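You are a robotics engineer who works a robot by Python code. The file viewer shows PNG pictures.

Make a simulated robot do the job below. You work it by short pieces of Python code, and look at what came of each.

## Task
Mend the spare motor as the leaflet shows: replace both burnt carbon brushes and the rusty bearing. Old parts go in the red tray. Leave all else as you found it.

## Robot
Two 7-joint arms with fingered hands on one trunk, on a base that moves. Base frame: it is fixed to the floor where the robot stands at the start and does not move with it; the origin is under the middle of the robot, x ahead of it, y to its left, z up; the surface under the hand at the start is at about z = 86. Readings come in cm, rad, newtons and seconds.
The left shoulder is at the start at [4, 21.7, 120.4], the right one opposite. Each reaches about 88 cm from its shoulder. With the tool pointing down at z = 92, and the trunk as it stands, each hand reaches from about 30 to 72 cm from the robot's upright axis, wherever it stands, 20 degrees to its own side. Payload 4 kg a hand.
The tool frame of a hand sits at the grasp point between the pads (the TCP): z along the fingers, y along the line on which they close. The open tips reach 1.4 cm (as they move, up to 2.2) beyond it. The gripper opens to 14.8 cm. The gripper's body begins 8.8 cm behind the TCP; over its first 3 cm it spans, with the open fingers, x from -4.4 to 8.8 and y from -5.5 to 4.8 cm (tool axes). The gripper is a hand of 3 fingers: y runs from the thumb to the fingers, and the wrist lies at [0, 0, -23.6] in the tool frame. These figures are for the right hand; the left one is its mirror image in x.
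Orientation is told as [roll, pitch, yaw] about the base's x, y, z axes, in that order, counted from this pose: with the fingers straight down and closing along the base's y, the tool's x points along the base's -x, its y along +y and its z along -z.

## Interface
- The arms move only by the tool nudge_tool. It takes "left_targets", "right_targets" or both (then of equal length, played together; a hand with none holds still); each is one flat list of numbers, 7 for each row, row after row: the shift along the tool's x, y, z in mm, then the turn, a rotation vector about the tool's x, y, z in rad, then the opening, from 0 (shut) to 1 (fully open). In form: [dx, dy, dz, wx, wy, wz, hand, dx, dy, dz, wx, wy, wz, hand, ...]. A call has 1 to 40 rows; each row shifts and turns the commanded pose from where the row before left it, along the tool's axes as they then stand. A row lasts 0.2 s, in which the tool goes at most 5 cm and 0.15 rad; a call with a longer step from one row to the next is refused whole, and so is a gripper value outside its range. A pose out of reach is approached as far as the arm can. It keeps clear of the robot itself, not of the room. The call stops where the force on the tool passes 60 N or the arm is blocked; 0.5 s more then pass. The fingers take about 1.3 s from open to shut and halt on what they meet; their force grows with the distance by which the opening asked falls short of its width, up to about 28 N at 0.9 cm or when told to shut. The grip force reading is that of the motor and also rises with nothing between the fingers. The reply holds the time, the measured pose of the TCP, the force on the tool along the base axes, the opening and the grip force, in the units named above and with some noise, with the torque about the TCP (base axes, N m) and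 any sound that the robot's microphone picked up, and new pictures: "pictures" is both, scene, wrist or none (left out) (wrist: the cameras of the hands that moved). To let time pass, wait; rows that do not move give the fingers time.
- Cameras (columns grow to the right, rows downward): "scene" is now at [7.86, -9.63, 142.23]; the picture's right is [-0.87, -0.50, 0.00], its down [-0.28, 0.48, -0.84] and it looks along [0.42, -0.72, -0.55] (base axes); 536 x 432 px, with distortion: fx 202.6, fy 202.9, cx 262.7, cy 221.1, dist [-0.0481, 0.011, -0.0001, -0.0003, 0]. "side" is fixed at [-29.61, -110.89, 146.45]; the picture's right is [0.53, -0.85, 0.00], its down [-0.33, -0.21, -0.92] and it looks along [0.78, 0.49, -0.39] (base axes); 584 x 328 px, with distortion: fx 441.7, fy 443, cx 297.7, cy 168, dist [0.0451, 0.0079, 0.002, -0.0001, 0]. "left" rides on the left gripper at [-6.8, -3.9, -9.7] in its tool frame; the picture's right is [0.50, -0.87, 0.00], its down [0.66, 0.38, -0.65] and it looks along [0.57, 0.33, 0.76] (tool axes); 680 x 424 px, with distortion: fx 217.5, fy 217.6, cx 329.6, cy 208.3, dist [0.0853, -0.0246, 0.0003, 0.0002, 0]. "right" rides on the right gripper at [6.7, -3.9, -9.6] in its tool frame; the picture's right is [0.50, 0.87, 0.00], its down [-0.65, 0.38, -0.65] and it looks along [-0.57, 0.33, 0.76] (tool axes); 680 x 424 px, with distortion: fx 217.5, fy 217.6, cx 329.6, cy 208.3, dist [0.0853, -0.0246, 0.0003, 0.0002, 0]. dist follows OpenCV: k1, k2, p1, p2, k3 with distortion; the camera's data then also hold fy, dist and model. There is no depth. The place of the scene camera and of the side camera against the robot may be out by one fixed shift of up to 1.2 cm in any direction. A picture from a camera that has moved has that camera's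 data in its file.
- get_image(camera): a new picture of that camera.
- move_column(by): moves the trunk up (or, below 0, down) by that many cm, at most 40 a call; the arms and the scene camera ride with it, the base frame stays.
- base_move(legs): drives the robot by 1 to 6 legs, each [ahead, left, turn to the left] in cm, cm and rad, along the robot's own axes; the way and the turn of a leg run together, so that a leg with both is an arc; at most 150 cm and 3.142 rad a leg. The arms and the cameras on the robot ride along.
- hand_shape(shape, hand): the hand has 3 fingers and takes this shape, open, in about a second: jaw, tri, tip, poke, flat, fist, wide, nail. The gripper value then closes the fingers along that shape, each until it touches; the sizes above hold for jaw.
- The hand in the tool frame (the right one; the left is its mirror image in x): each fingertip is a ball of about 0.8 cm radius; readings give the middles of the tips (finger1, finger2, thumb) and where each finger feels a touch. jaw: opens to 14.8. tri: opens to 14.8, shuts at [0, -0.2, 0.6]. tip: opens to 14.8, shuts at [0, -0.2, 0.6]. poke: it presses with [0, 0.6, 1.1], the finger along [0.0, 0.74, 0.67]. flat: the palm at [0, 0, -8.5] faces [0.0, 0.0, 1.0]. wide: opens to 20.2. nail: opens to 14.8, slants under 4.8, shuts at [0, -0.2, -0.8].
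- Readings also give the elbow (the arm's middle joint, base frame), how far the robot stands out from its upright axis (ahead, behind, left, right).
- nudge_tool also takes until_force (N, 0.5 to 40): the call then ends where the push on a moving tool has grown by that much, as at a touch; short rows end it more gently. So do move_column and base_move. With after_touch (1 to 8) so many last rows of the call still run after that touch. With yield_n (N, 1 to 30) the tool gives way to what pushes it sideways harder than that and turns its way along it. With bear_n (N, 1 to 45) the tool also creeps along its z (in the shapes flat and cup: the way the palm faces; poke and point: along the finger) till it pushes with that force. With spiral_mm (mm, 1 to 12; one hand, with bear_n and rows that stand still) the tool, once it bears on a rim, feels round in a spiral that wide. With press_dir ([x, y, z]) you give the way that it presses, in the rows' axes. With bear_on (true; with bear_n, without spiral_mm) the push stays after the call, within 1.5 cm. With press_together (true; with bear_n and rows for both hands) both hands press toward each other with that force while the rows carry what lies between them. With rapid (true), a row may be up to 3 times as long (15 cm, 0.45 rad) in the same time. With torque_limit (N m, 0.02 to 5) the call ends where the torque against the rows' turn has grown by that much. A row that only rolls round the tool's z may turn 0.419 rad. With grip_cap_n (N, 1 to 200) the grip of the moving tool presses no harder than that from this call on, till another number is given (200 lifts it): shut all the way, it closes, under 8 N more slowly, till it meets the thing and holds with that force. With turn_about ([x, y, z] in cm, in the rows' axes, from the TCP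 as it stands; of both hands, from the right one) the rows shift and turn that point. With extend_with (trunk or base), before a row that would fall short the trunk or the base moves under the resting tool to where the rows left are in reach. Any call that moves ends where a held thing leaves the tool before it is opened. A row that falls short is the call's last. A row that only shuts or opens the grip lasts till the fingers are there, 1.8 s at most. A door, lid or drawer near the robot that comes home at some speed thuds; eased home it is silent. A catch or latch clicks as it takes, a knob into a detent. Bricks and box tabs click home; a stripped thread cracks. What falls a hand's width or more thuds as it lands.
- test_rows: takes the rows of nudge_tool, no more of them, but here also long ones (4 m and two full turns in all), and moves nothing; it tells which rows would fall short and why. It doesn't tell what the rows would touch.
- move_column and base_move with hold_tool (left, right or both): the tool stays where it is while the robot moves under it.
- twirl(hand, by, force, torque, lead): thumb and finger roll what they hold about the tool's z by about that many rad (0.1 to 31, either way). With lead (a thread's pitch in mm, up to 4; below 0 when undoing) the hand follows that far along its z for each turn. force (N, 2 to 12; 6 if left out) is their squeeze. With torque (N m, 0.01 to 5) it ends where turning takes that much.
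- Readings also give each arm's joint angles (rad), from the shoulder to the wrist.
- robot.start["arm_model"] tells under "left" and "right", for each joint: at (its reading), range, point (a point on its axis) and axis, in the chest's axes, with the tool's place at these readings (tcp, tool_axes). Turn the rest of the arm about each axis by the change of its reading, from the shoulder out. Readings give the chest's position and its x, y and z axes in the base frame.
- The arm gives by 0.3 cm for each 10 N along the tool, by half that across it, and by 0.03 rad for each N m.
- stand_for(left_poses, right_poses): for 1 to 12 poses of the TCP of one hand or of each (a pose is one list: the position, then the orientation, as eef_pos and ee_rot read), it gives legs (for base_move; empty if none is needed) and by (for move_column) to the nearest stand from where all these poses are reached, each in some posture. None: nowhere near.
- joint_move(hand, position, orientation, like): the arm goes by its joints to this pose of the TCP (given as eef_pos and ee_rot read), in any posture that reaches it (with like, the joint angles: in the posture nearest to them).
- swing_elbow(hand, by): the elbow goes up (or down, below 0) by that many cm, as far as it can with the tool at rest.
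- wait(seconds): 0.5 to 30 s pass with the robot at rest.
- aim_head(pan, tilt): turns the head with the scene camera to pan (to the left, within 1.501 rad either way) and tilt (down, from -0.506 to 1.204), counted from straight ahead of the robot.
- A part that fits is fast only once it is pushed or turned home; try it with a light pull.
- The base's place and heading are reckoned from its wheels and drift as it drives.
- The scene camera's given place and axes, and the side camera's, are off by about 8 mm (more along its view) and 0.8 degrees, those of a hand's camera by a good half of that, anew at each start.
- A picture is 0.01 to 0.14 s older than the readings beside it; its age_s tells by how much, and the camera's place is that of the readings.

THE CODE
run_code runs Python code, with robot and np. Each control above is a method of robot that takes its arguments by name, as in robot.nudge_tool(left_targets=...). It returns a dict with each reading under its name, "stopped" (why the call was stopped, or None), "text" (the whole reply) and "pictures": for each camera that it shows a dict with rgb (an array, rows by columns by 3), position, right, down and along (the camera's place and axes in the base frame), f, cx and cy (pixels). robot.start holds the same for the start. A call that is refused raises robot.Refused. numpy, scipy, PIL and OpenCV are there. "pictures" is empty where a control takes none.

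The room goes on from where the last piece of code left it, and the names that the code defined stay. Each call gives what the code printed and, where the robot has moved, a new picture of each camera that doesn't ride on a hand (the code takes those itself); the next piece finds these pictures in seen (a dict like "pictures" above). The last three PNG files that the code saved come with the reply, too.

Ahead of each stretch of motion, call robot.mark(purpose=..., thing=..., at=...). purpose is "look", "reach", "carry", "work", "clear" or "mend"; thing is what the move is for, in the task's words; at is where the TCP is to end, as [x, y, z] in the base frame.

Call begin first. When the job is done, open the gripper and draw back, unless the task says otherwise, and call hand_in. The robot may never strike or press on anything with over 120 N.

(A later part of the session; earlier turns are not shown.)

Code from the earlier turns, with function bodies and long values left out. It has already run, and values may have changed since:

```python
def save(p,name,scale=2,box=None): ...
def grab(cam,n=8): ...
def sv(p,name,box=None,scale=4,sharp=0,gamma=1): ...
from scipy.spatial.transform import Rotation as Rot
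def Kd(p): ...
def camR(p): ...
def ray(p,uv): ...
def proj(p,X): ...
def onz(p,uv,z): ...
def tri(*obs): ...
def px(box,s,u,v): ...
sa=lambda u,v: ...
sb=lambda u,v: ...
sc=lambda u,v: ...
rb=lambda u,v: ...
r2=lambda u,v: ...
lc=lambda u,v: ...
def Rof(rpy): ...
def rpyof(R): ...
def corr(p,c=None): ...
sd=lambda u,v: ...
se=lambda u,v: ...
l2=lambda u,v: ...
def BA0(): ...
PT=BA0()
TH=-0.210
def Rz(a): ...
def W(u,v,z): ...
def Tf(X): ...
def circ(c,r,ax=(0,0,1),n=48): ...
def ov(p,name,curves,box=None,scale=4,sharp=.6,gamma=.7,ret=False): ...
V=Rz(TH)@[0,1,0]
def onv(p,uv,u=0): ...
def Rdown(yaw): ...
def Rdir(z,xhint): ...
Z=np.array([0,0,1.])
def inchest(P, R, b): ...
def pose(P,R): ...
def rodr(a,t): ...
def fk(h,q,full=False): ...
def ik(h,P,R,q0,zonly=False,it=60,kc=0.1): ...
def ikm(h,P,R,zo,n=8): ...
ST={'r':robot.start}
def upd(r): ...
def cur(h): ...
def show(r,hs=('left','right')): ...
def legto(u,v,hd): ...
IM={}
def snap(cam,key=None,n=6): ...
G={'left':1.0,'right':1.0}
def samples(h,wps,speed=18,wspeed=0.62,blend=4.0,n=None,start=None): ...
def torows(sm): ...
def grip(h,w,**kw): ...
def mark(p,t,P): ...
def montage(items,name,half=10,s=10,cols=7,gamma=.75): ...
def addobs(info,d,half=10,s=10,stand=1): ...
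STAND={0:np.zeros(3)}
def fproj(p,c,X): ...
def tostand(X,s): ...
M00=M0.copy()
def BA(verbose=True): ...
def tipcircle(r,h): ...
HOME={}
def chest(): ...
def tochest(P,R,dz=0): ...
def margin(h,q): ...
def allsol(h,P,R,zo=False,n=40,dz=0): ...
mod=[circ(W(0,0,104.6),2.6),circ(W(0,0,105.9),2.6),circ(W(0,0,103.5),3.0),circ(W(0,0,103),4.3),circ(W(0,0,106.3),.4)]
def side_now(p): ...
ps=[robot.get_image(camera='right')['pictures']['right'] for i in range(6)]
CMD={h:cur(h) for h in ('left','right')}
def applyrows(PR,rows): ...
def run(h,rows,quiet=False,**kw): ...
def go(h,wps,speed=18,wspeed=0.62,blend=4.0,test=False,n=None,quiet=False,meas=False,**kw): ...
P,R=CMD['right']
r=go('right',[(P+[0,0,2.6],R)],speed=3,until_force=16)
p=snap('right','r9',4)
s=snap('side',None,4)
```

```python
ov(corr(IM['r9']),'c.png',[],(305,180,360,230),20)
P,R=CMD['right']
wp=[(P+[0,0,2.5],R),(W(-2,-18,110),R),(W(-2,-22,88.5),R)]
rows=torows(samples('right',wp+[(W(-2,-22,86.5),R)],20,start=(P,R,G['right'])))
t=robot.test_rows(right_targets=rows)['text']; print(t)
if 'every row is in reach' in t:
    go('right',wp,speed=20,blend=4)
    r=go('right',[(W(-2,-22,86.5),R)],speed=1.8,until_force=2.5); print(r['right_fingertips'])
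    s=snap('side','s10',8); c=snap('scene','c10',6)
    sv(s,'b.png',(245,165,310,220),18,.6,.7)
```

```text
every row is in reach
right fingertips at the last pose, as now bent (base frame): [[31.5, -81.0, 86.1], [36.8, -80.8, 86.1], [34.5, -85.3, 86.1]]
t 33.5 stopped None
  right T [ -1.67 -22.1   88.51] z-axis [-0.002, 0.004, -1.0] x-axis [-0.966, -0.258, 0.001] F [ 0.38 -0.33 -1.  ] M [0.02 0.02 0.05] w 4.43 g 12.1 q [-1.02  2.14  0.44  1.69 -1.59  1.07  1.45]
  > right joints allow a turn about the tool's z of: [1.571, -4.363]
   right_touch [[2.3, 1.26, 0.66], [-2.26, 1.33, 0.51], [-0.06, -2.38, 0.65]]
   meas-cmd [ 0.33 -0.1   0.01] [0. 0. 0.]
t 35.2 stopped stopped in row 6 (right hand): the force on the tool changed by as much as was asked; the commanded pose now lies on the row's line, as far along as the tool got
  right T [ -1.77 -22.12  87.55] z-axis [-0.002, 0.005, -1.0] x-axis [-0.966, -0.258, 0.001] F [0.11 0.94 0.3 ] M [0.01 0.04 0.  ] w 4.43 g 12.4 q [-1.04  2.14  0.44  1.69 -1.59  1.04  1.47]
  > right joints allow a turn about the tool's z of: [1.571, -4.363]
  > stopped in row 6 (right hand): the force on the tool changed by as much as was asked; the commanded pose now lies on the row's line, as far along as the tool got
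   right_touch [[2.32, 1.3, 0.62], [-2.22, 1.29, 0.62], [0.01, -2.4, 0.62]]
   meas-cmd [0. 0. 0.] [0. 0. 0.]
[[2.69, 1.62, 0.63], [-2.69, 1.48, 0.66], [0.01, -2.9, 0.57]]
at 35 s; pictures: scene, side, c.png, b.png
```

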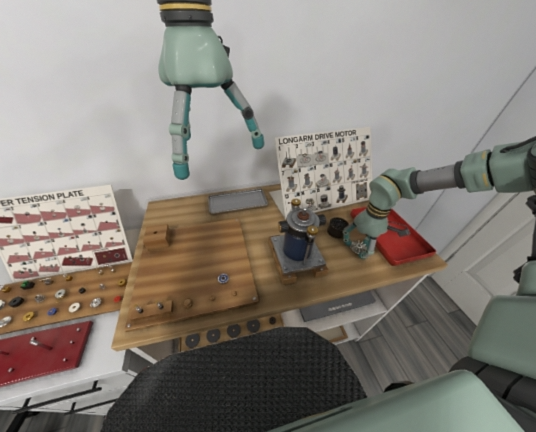

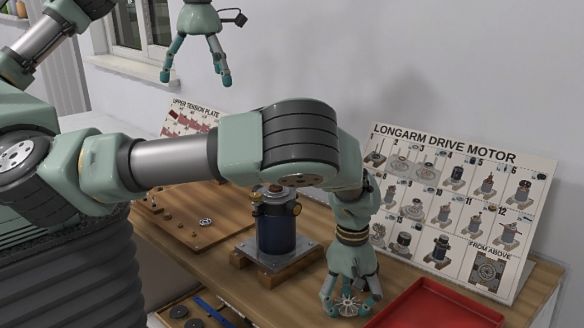

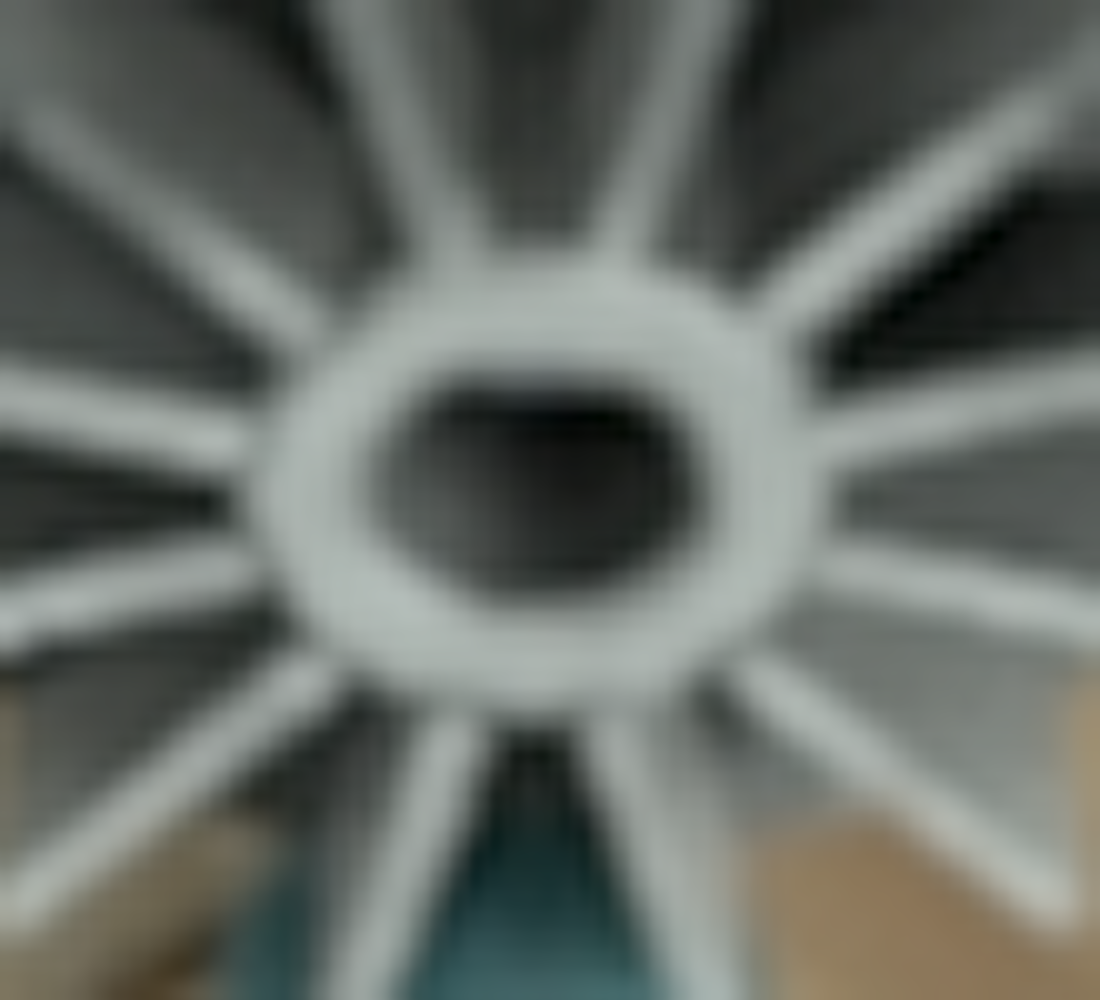

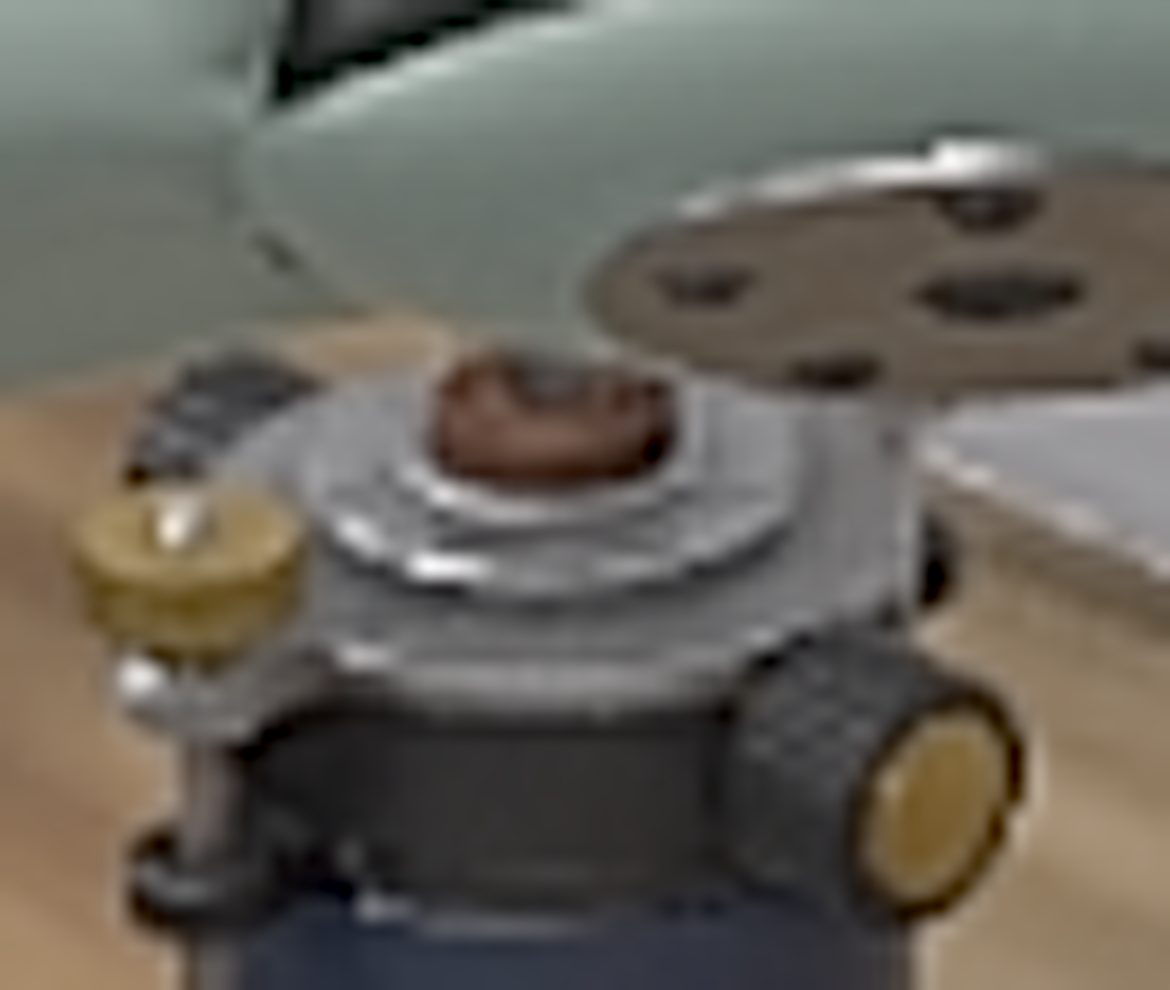

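```python
p=snap('right','r10',4)
P,R=cur('right'); c=P+R@[.12,.14,0]
print(Tf(c))
mod=[circ([c[0],c[1],85.75],2.6),circ([c[0],c[1],c[2]-1.15],2.6),circ(W(7.25,-18.6,85.75),3.3),circ(W(7.25,-18.6,89.75),3.3)]
ov(corr(p),'a.png',mod,(200,90,460,310),5); ov(side_now(IM['s10']),'b.png',mod,(305,250,400,328),12)
r=upd(robot.wait(seconds=0.5)); show(r,['right'])
```

```text
[ -1.92 -22.02  87.55]
t 35.7 stopped None
  right T [ -1.79 -22.13  87.55] z-axis [-0.002, 0.004, -1.0] x-axis [-0.966, -0.258, 0.001] F [-0.35 -0.28 -0.8 ] M [-0.02 -0.02 -0.03] w 4.43 g 11.9 q [-1.04  2.14  0.44  1.69 -1.59  1.04  1.47]
   right_touch [[2.34, 1.23, 0.65], [-2.19, 1.36, 0.55], [0.0, -2.36, 0.58]]
at 36 s; pictures: scene, side, a.png, b.png
```

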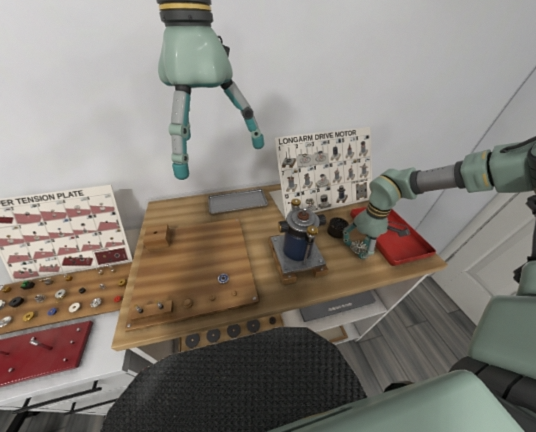

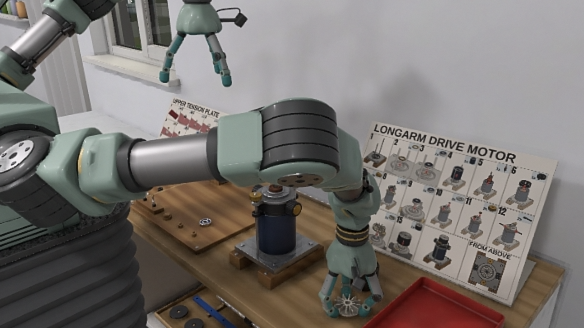

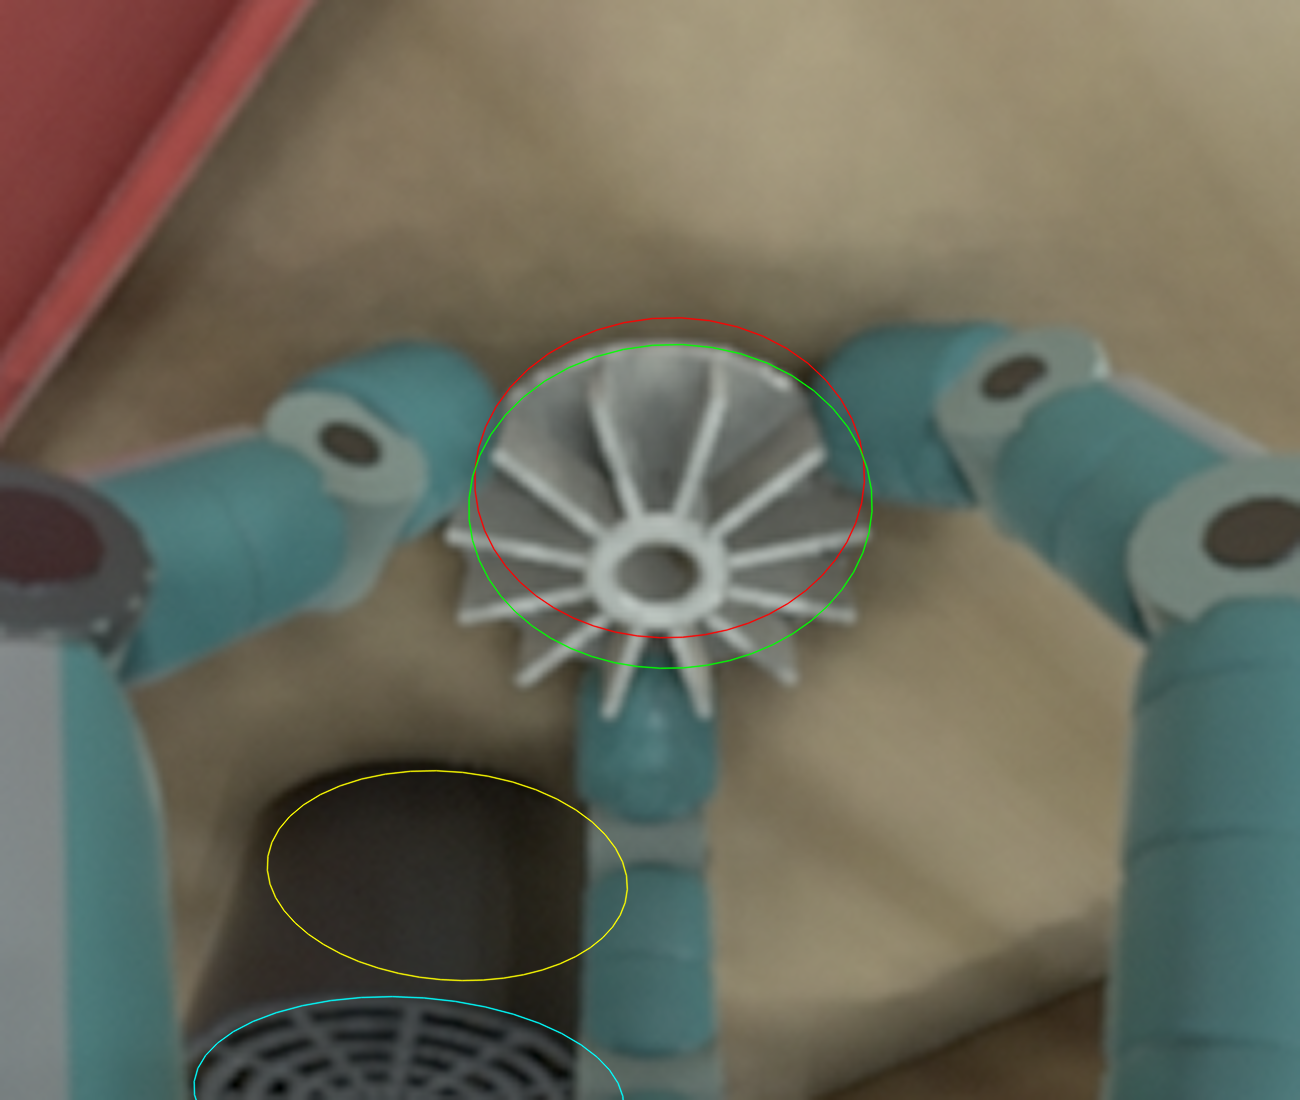

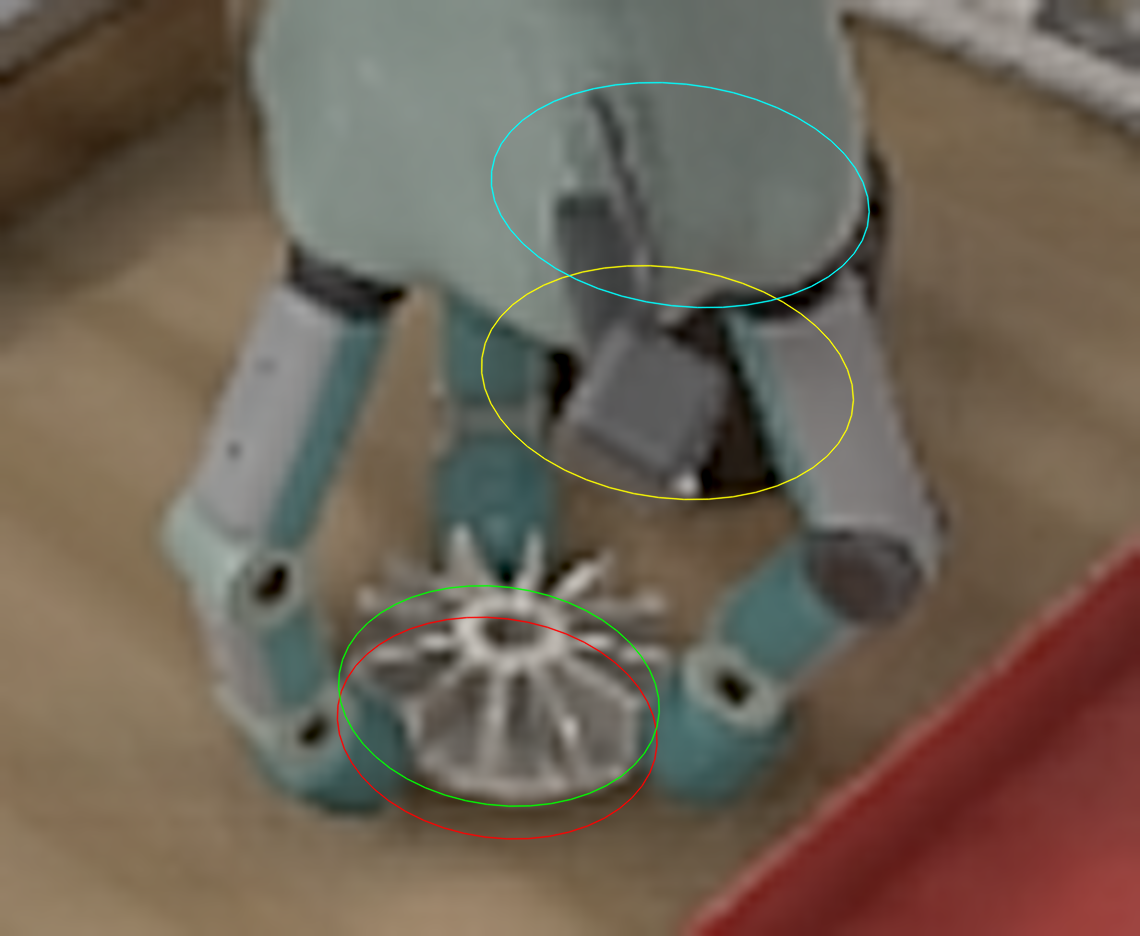

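```python
P,R=CMD['right']
r=go('right',[(P+[0,0,-1.0],R)],speed=1.5,until_force=4); print(r['right_fingertips'])
p=snap('right','r11',6); ov(corr(p),'c.png',[],(305,180,360,230),20)
```

```text
t 36.8 stopped stopped in row 3 (right hand): the force on the tool changed by as much as was asked; the commanded pose now lies on the row's line, as far along as the tool got
  right T [ -1.66 -22.07  87.51] z-axis [-0.002, 0.004, -1.0] x-axis [-0.966, -0.258, 0.001] F [ 0.02 -0.1   0.5 ] M [ 0.   -0.01  0.  ] w 4.43 g 12.1 q [-1.04  2.15  0.44  1.68 -1.59  1.04  1.47]
  > right joints allow a turn about the tool's z of: [1.571, -4.363]
  > stopped in row 3 (right hand): the force on the tool changed by as much as was asked; the commanded pose now lies on the row's line, as far along as the tool got
   right_touch [[2.28, 1.25, 0.53], [-2.21, 1.29, 0.58], [-0.04, -2.3, 0.59]]
   meas-cmd [0. 0. 0.] [0. 0. 0.]
[[2.69, 1.62, 0.63], [-2.61, 1.53, 0.58], [0.01, -2.9, 0.57]]
at 37 s; pictures: scene, side, c.png
```

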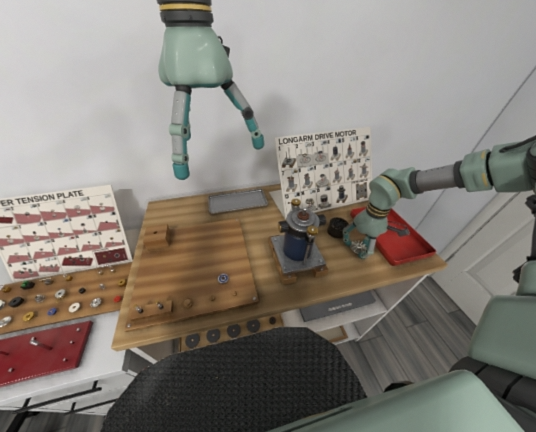

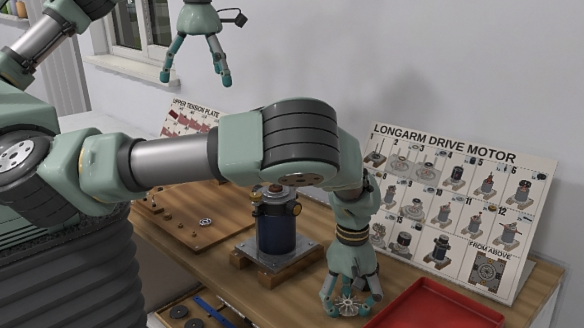

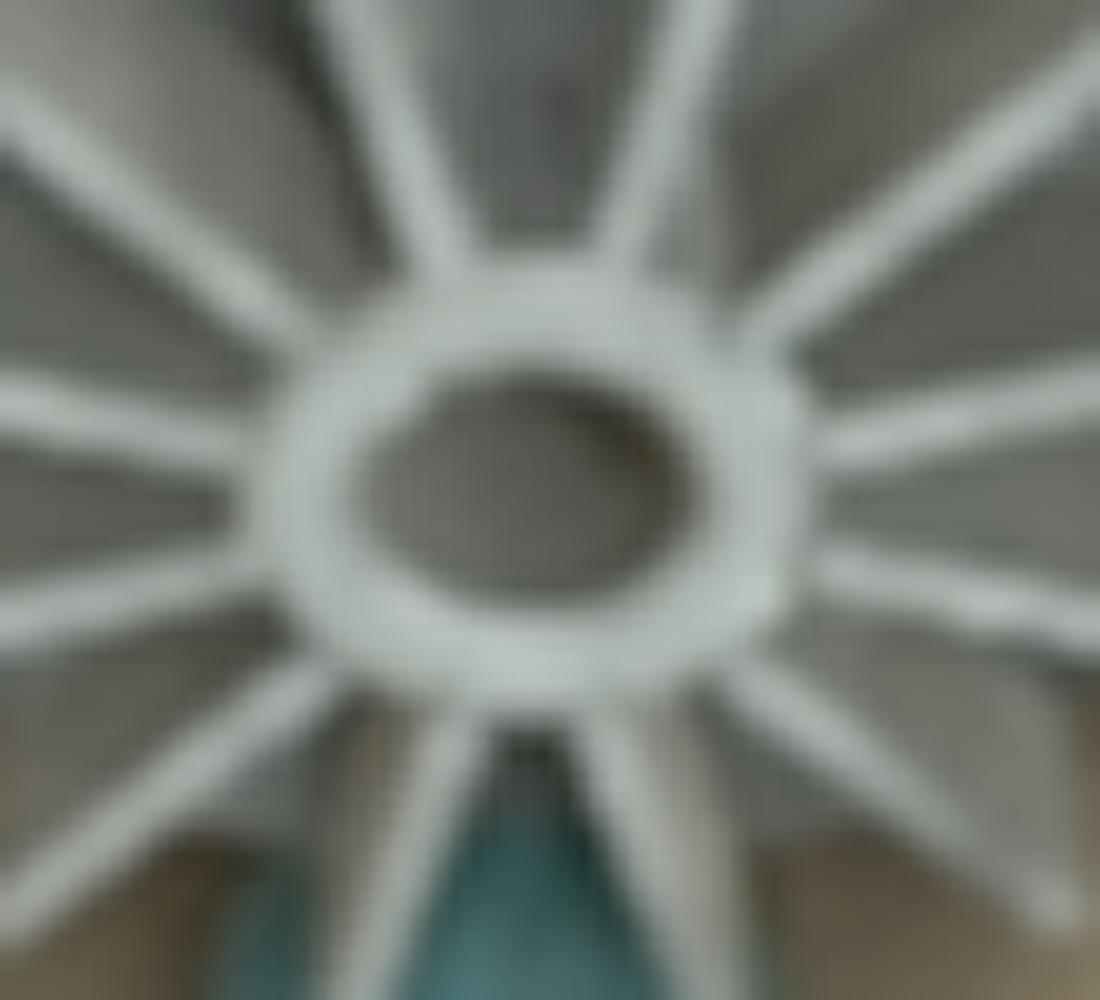

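```python
HOME['fan_park']=(cur('right'),tipcircle(ST['r'],'right'))
P,R=CMD['right']
mark('clear','fan',P+[0,0,10])
grip('right',6.4,quiet=True)
def Rh(h,roll):  # horizontal pose; roll 0: tool x up (right) / mirror (left); roll in deg about tool z
    if h=='right': return Rdir(V,Z)@Rz(np.radians(roll))
    return Rdir(-V,-Z)@Rz(np.radians(roll))
for h,s,q0 in (('right',-1,[1.1,1.1,-1.4,1.1,-.7,1.9,0]),('left',1,None)):
    for roll in (0,30,90,-60,-90,180):
        R_=Rh(h,roll); camv=R_@np.array([6.7*(-s),-3.9,0])@Rz(TH)
        print(h,roll,'cam',camv)
        for k,(q,m,e) in sorted(allsol(h,W(0,s*11,101.5),R_,False,25).items()): print('   ',[int(x) for x in k],q,round(m,2),e)
for yaw in (-90,0,90):
    print('rack',yaw)
    for k,(q,m,e) in sorted(allsol('right',W(-8.4,39.8,91),Rdown(np.radians(yaw)),False,25).items()): print('   ',[int(x) for x in k],q,round(m,2),e)
```

```text
right 0 cam [-3.9 -0.   6.7]
    [0, 0, 0] [ 1.3   1.09 -1.84  1.04 -2.35 -2.    0.17] 0.51 [ 22.1  -52.5   -5.69]
    [0, 1, 0] [ 1.14  1.1  -1.55  1.04 -0.67  2.    2.08] 0.87 [ 21.15 -52.62  -7.64]
right 30 cam [-0.03  0.    7.75]
    [0, 0, 0] [ 1.36  1.08 -1.95  1.04 -2.29 -2.01  0.66] 0.57 [ 22.55 -52.36  -4.92]
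    [0, 1, 0] [ 1.25  1.1  -1.74  1.04 -0.58  2.    2.54] 0.82 [ 21.77 -52.57  -6.31]
right 90 cam [6.7 0.  3.9]
    [0, 0, 0] [ 1.31  1.09 -1.85  1.04 -2.35 -2.    1.73] 0.51 [ 22.15 -52.48  -5.62]
    [0, 1, 0] [ 0.86  1.06 -1.    1.04 -0.94  2.03 -2.47] 0.83 [ 19.91 -52.04 -11.63]
right -60 cam [-7.75  0.   -0.03]
    [0, 0, 0] [ 1.29  1.09 -1.81  1.04 -2.37 -2.   -0.87] 0.5 [ 22.   -52.53  -5.86]
    [0, 1, 0] [ 0.96  1.08 -1.21  1.04 -0.83  2.01  1.13] 0.85 [ 20.28 -52.4  -10.06]
right -90 cam [-6.7 -0.  -3.9]
    [0, 0, 0] [ 1.29  1.09 -1.81  1.04 -2.37 -2.   -1.4 ] 0.5 [ 22.   -52.53  -5.86]
    [0, 1, 0] [ 1.04  1.09 -1.35  1.04 -0.76  2.    0.57] 0.86 [ 20.62 -52.55  -8.99]
right 180 cam [ 3.9 -0.  -6.7]
    [0, 0, 0] [ 0.98  1.09 -1.25  1.04 -2.62 -2.01 -2.78] 0.24 [ 20.37 -52.45  -9.76]
    [0, 1, 0] [ 1.06  1.1  -1.39  1.04 -0.74  2.   -1.01] 0.86 [ 20.72 -52.57  -8.73]
left 0 cam [-3.9 -0.   6.7]
    [0, 0, 0] [ 0.6   0.22 -0.64  1.68  2.06 -1.09  0.87] 0.62 [ 26.02  27.99 -28.27]
    [0, 1, 0] [ 0.67  0.3  -0.79  1.68 -1.5   0.93 -2.86] 0.7 [ 27.5   30.66 -26.29]
left 30 cam [-6.73  0.    3.85]
    [0, 0, 0] [ 0.55  0.15 -0.53  1.68  2.02 -1.22  0.4 ] 0.55 [ 24.97  25.69 -29.46]
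    [0, 1, 0] [ 1.26  0.48 -1.73  1.68  0.23  0.47  1.8 ] 0.84 [ 35.6   36.24 -10.52]
left 90 cam [-6.7 -0.  -3.9]
    [0, 1, 0] [ 1.11  0.49 -1.49  1.68 -0.31  0.45  1.21] 0.84 [ 33.84  36.39 -14.7 ]
left -60 cam [ 3.85 -0.    6.73]
    [0, 0, 0] [ 0.64  0.26 -0.71  1.68  2.1  -1.    1.87] 0.67 [ 26.78  29.45 -27.29]
    [0, 1, 0] [ 0.99  0.47 -1.3   1.68 -0.71  0.52 -2.15] 0.84 [ 32.32  35.83 -17.92]
left -90 cam [6.7 0.  3.9]
    [0, 0, 0] [ 0.74  0.36 -0.91  1.68  2.22 -0.81  2.25] 0.64 [ 28.68  32.41 -24.49]
    [0, 1, 0] [ 1.06  0.48 -1.42  1.68 -0.47  0.47 -1.8 ] 0.84 [ 33.26  36.25 -15.95]
left 180 cam [ 3.9 -0.  -6.7]
    [0, 0, 0] [ 0.6   0.22 -0.64  1.68  2.06 -1.08 -2.28] 0.62 [ 26.08  28.12 -28.19]
    [0, 1, 0] [ 1.2   0.49 -1.62  1.68  0.    0.45 -0.62] 0.84 [ 34.85  36.43 -12.36]
rack -90
    [0, 0, 0] [ 1.52 -0.22 -1.69  1.47  2.07 -1.75  2.23] 0.18 [ 38.54 -10.65  -2.05]
    [0, 1, 0] [ 1.64 -0.24 -1.84  1.47 -1.91  1.53 -1.9 ] 0.16 [38.3  -9.86  1.99]
rack 0
    [0, 0, 0] [ 1.46 -0.21 -1.62  1.47  2.05 -1.85  0.7 ] 0.19 [ 38.42 -10.82  -3.95]
    [0, 1, 0] [ 1.48 -0.21 -1.65  1.47 -2.22  1.81  2.69] 0.19 [ 38.49 -10.77  -3.19]
rack 90
    [0, 0, 0] [ 1.45 -0.21 -1.62  1.47  2.05 -1.86 -0.87] 0.19 [ 38.42 -10.83  -3.99]
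    [0, 1, 0] [ 1.62 -0.24 -1.81  1.47 -1.96  1.58  1.22] 0.17 [ 38.41 -10.07   1.22]
at 38 s; pictures: scene, side
```

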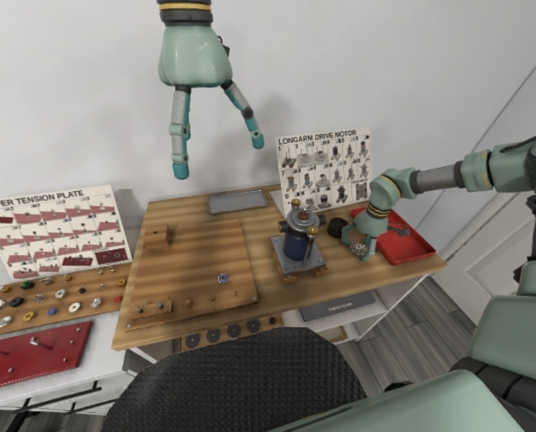

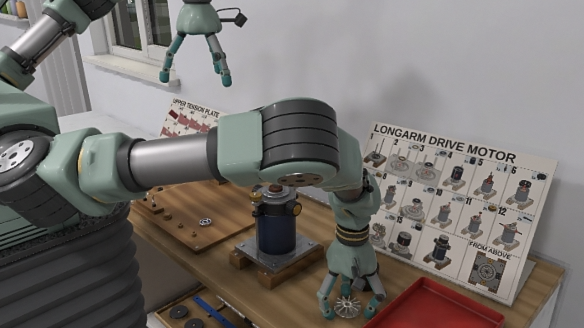

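```python
def fkT(h,q):
    c,Rc=chest(); P,R,pts,_=fk(h,q,True); return c+Rc@P,Rc@R,c+pts@Rc.T
P,R=CMD['right']
qa,e=ik('right',*tochest(P+[0,0,17],R),ST['r']['right_joint angles'],kc=0.02); print(qa,e)
for tgt,zz in ((-14,101.5),(-16,106)):
  for q0 in ([1.14,1.1,-1.55,1.04,-0.67,2.,2.08],[0.9,1.1,-1.1,1.04,-0.9,2.,2.2]):
    qb,e=ik('right',*tochest(W(0,tgt,zz),Rh('right',0)),q0,kc=0.0); print(qb,e)
    for t in np.linspace(0,1,9):
        Pp,Rp_,pts=fkT('right',qa+(qb-qa)*t); print('   ',Tf(Pp),Rp_[:,2]@Rz(TH),'wrist',Tf(pts[5]),'elbow',Tf(pts[3]))
```

```text
[-0.63  2.19  0.37  1.67 -1.49  1.44  1.21] 7.228475690659299e-11
[ 1.15  1.07 -1.56  0.88 -0.78  2.19  1.96] 1.1468960582810448e-14
    [ -1.66 -22.07 104.51] [-0.  0. -1.] wrist [ -1.62 -22.16 128.08] elbow [-27.67 -27.78 136.47]
    [ -6.45 -28.4  105.03] [-0.01  0.15 -0.99] wrist [ -6.24 -31.95 128.33] elbow [-33.38 -30.92 134.87]
    [-10.65 -31.36 103.54] [ 0.02  0.35 -0.94] wrist [-11.23 -39.69 125.59] elbow [-37.8  -33.26 131.36]
    [-13.08 -31.49 100.98] [ 0.08  0.56 -0.82] wrist [-15.01 -44.79 120.34] elbow [-40.32 -34.74 126.59]
    [-13.32 -29.52  98.44] [ 0.13  0.75 -0.65] wrist [-16.47 -47.13 113.79] elbow [-40.62 -35.31 121.4 ]
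    [-11.58 -26.24  96.8 ] [ 0.15  0.88 -0.45] wrist [-15.2  -46.95 107.45] elbow [-38.72 -35.   116.66]
    [ -8.38 -22.27  96.62] [ 0.13  0.96 -0.26] wrist [-11.52 -44.83 102.7 ] elbow [-34.98 -33.85 113.17]
    [ -4.33 -18.09  98.16] [ 0.08  0.99 -0.1 ] wrist [ -6.14 -41.47 100.53] elbow [-29.99 -31.95 111.54]
    [  0.  -14.  101.5] [ 0.  1. -0.] wrist [  0.   -37.57 101.51] elbow [-24.53 -29.4  112.09]
[ 0.95  1.05 -1.13  0.88 -1.    2.22  2.08] 1.6963808617653227e-14
    [ -1.66 -22.07 104.51] [-0.  0. -1.] wrist [ -1.62 -22.16 128.08] elbow [-27.67 -27.78 136.47]
    [ -5.52 -28.03 105.39] [ 0.01  0.14 -0.99] wrist [ -5.72 -31.27 128.73] elbow [-33.02 -30.89 134.68]
    [ -9.08 -31.18 104.37] [ 0.05  0.32 -0.95] wrist [-10.18 -38.68 126.69] elbow [-37.21 -33.22 131.19]
    [-11.29 -31.78 102.21] [ 0.1   0.51 -0.85] wrist [-13.67 -43.9  122.29] elbow [-39.71 -34.7  126.52]
    [-11.67 -30.32  99.85] [ 0.15  0.69 -0.7 ] wrist [-15.22 -46.7  116.43] elbow [-40.24 -35.29 121.36]
    [-10.29 -27.35  98.12] [ 0.17  0.84 -0.52] wrist [-14.33 -47.11 110.33] elbow [-38.75 -34.98 116.44]
    [ -7.53 -23.38  97.64] [ 0.15  0.94 -0.32] wrist [-11.1  -45.42 105.2 ] elbow [-35.46 -33.8  112.45]
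    [ -3.91 -18.83  98.74] [ 0.09  0.99 -0.14] wrist [ -6.06 -42.07 102.05] elbow [-30.82 -31.81 109.96]
    [ -0.  -14.  101.5] [-0.  1. -0.] wrist [  0.   -37.57 101.51] elbow [-25.44 -29.09 109.35]
[ 1.24  1.11 -1.55  0.87 -0.83  2.27  2.01] 2.3008905484392263e-14
    [ -1.66 -22.07 104.51] [-0.  0. -1.] wrist [ -1.62 -22.16 128.08] elbow [-27.67 -27.78 136.47]
    [ -6.37 -28.48 105.59] [-0.    0.14 -0.99] wrist [ -6.26 -31.86 128.92] elbow [-33.48 -30.83 135.11]
    [-10.54 -31.54 104.61] [ 0.03  0.34 -0.94] wrist [-11.28 -39.61 126.75] elbow [-37.99 -33.14 131.8 ]
    [-12.93 -31.82 102.52] [ 0.09  0.55 -0.83] wrist [-15.08 -44.86 122.03] elbow [-40.56 -34.64 127.2 ]
    [-13.14 -30.06 100.45] [ 0.14  0.74 -0.66] wrist [-16.51 -47.47 115.98] elbow [-40.88 -35.29 122.17]
    [-11.36 -27.06  99.33] [ 0.16  0.87 -0.46] wrist [-15.18 -47.66 110.13] elbow [-38.98 -35.11 117.65]
    [ -8.15 -23.45  99.73] [ 0.14  0.96 -0.26] wrist [-11.41 -45.96 105.91] elbow [-35.24 -34.13 114.44]
    [ -4.16 -19.67 101.93] [ 0.08  0.99 -0.1 ] wrist [ -6.01 -43.04 104.35] elbow [-30.31 -32.45 113.16]
    [ -0. -16. 106.] [-0.  1.  0.] wrist [  0.   -39.57 106.01] elbow [-25.02 -30.15 114.12]
[ 1.03  1.09 -1.12  0.87 -1.04  2.3   2.12] 1.8269758005397402e-14
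    [ -1.66 -22.07 104.51] [-0.  0. -1.] wrist [ -1.62 -22.16 128.08] elbow [-27.67 -27.78 136.47]
    [ -5.45 -28.07 105.93] [ 0.01  0.13 -0.99] wrist [ -5.74 -31.17 129.3 ] elbow [-33.11 -30.81 134.93]
    [ -8.98 -31.28 105.44] [ 0.05  0.31 -0.95] wrist [-10.24 -38.58 127.81] elbow [-37.36 -33.1  131.63]
    [-11.16 -32.   103.78] [ 0.11  0.51 -0.86] wrist [-13.76 -43.92 123.95] elbow [-39.91 -34.6  127.15]
    [-11.52 -30.73 101.92] [ 0.16  0.69 -0.71] wrist [-15.31 -46.95 118.6 ] elbow [-40.43 -35.26 122.17]
    [-10.11 -28.04 100.73] [ 0.18  0.83 -0.52] wrist [-14.39 -47.71 113.01] elbow [-38.91 -35.09 117.47]
    [ -7.35 -24.44 100.84] [ 0.16  0.93 -0.32] wrist [-11.1  -46.44 108.43] elbow [-35.59 -34.09 113.77]
    [ -3.79 -20.34 102.56] [ 0.09  0.99 -0.14] wrist [ -6.02 -43.57 105.88] elbow [-30.94 -32.33 111.64]
    [  0. -16. 106.] [0. 1. 0.] wrist [  0.   -39.57 106.01] elbow [-25.63 -29.86 111.45]
at 38 s; pictures: none, as the robot has not moved
```

```python
P,R=CMD['right']
go('right',[(P+[0,0,17],R)],speed=22,quiet=True)
mark('reach','right brush cap',W(0,-5,101.5))
def jmove(h,P,R,like):
    r=upd(robot.joint_move(hand=h,position=[float(x) for x in P],orientation=[float(x) for x in rpyof(R)],like=[float(x) for x in like])); CMD[h]=(np.array(P,float),R); show(r,[h]); return r
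r=jmove('right',W(0,-13,101.5),Rh('right',0),[1.15,1.08,-1.56,0.92,-0.75,2.15,1.98])
r=upd(robot.hand_shape(shape='tip',hand='right')); G['right']=1.0; print(r['right_fingertips'])
p=snap('right','r12',6)
mod=[circ(W(0,-6.3,101.4),1.4,V),circ(W(0,-4.5,101.4),1.4,V),circ(W(-5.7,0,104.5),1.3),circ(W(5.7,0,104.5),1.3),circ(W(0,0,104.3),1.5),circ(W(0,0,106.3),.5)]
ov(corr(p),'a.png',mod,None,2); ov(corr(p),'b.png',mod,(230,60,430,260),6)
```

```text
code29:7: UserWarning: Gimbal lock detected. Setting third angle to zero since it is not possible to uniquely determine all angles.
  r=jmove('right',W(0,-13,101.5),Rh('right',0),[1.15,1.08,-1.56,0.92,-0.75,2.15,1.98])
t 44.5 stopped None
  right T [ -0.1  -13.03 101.59] z-axis [0.002, 1.0, 0.002] x-axis [-0.002, -0.002, 1.0] F [-0.61 -0.03 -1.2 ] M [ 0.02 -0.04  0.  ] w 6.32 g 0.0 q [ 1.13  1.1  -1.5   0.98 -0.74  2.09  2.04]
[[6.99, 3.99, 0.61], [-6.97, 4.09, 0.72], [0.02, -8.12, 0.56]]
at 45 s; pictures: scene, side, a.png, b.png
```

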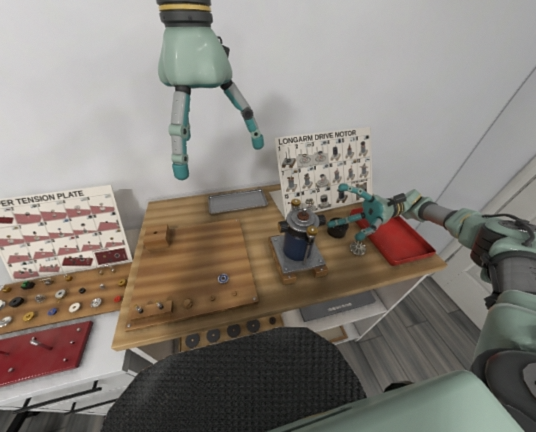

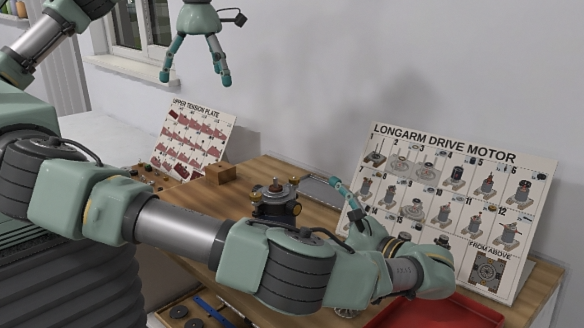

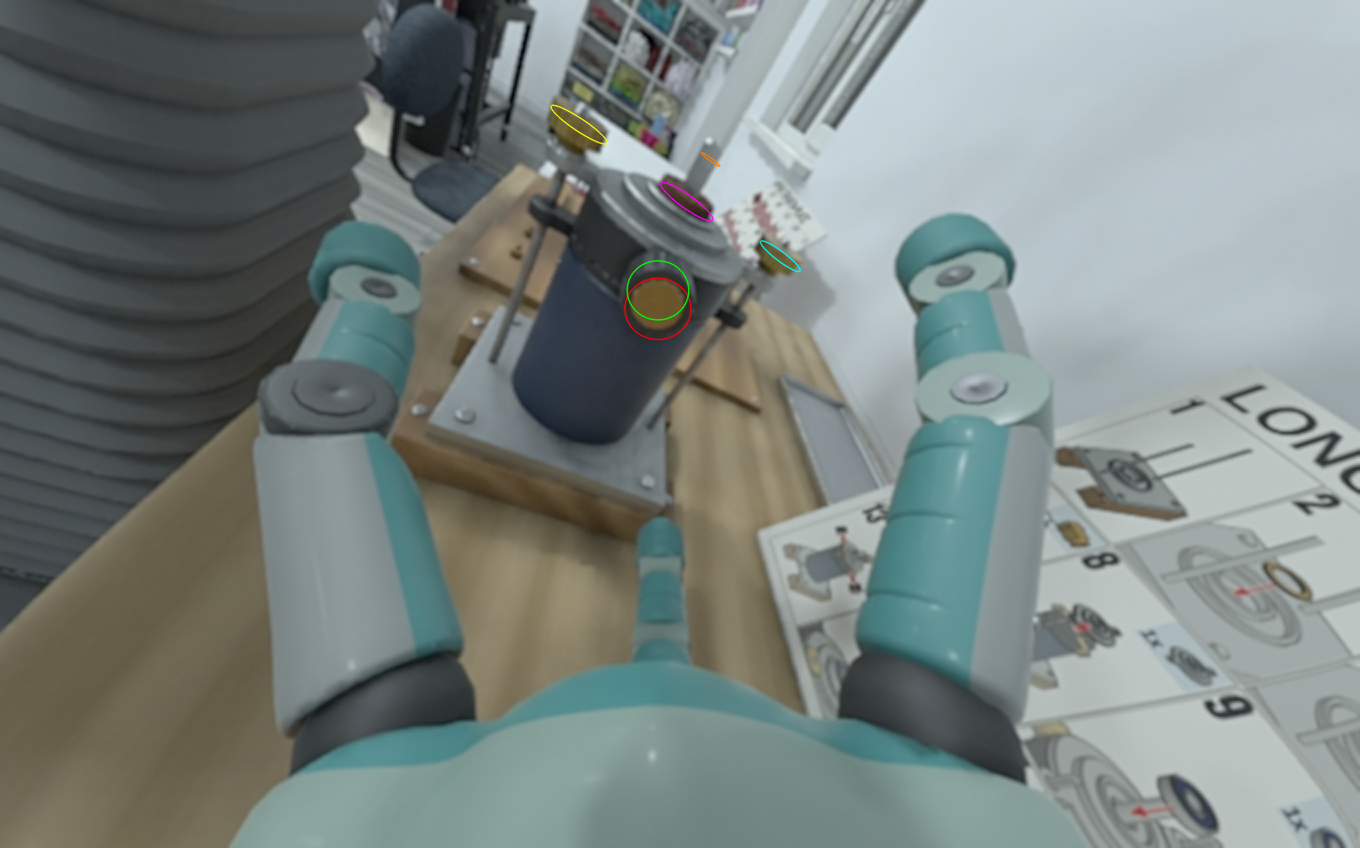

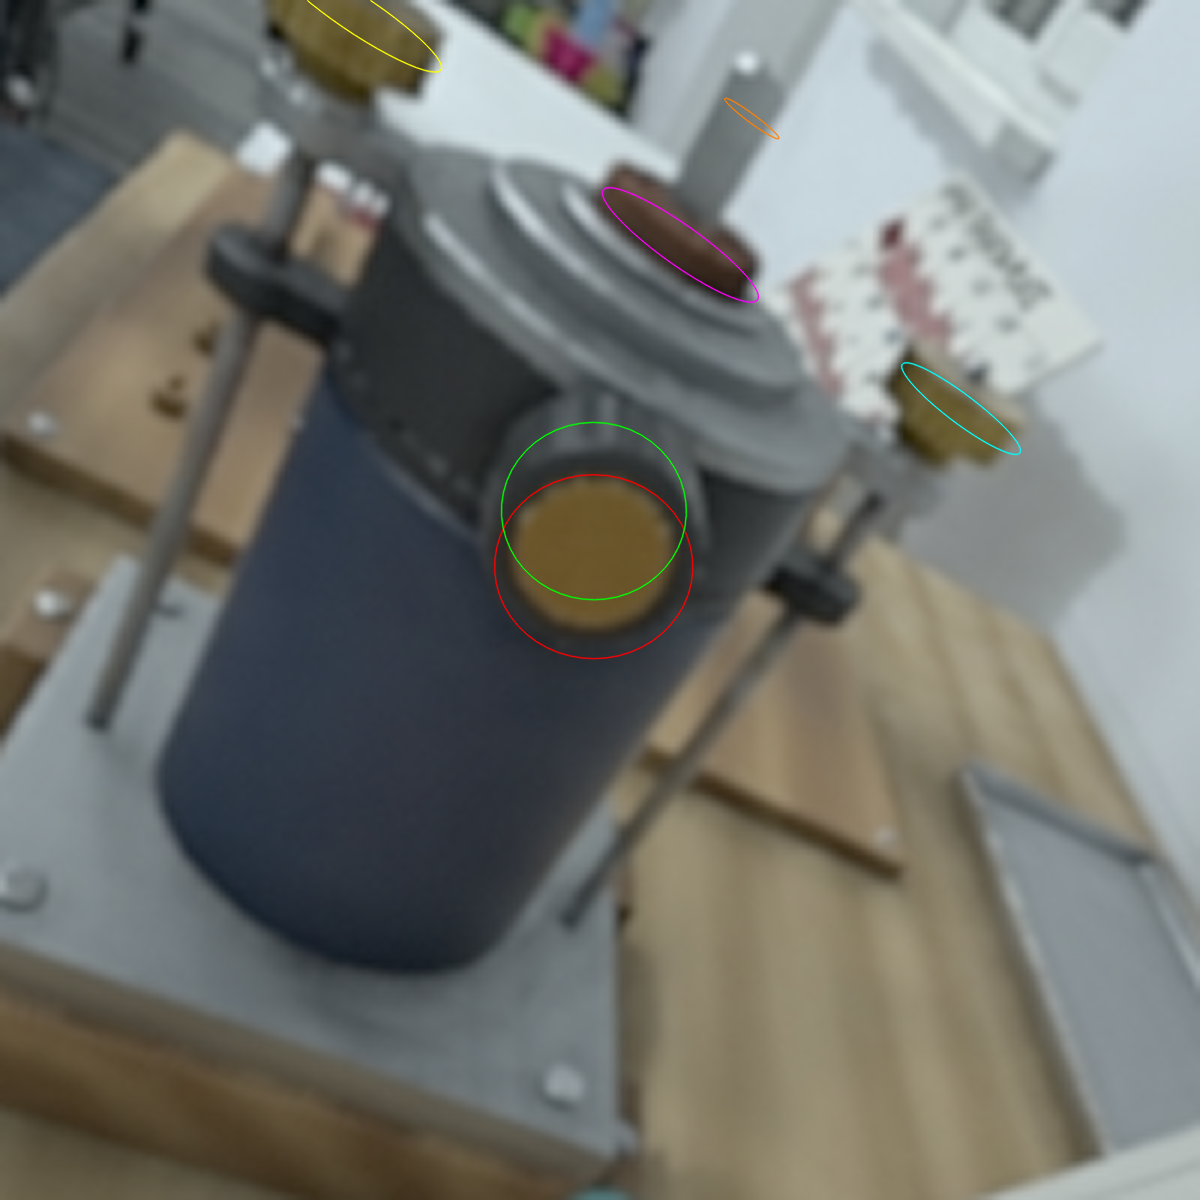

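```python
import warnings; warnings.filterwarnings('ignore')
PT['shaft top']=W(0,0,106.7); PT['capR face']=W(0,-6.35,101.6); PT['plate screw BR']=W(5.6,-5.45,90)
items=[('r12',k) for k in ['rod near top','rod far top','shaft top','capR face','plate screw FR','plate screw BR','plate screw FL','foot screw R','foot screw L','board screw FR','board screw BR']]
items+=[('r7',k) for k in ['rod near top','rod far top','shaft top','foot screw L','plate screw FR','board screw FR','board screw BR','board screw FL']]
items+=[('r8',k) for k in ['rod near top','rod far top','shaft top','foot screw L','board screw FR','new bearing']]
items+=[('r4',k) for k in ['rod near top','cover top','foot screw L','board screw FR','new bearing']]
items+=[('r6',k) for k in ['plate screw BR','plate screw BL']]
INFO=montage(items,'a.png')
```

```text
at 45 s; pictures: a.png
```

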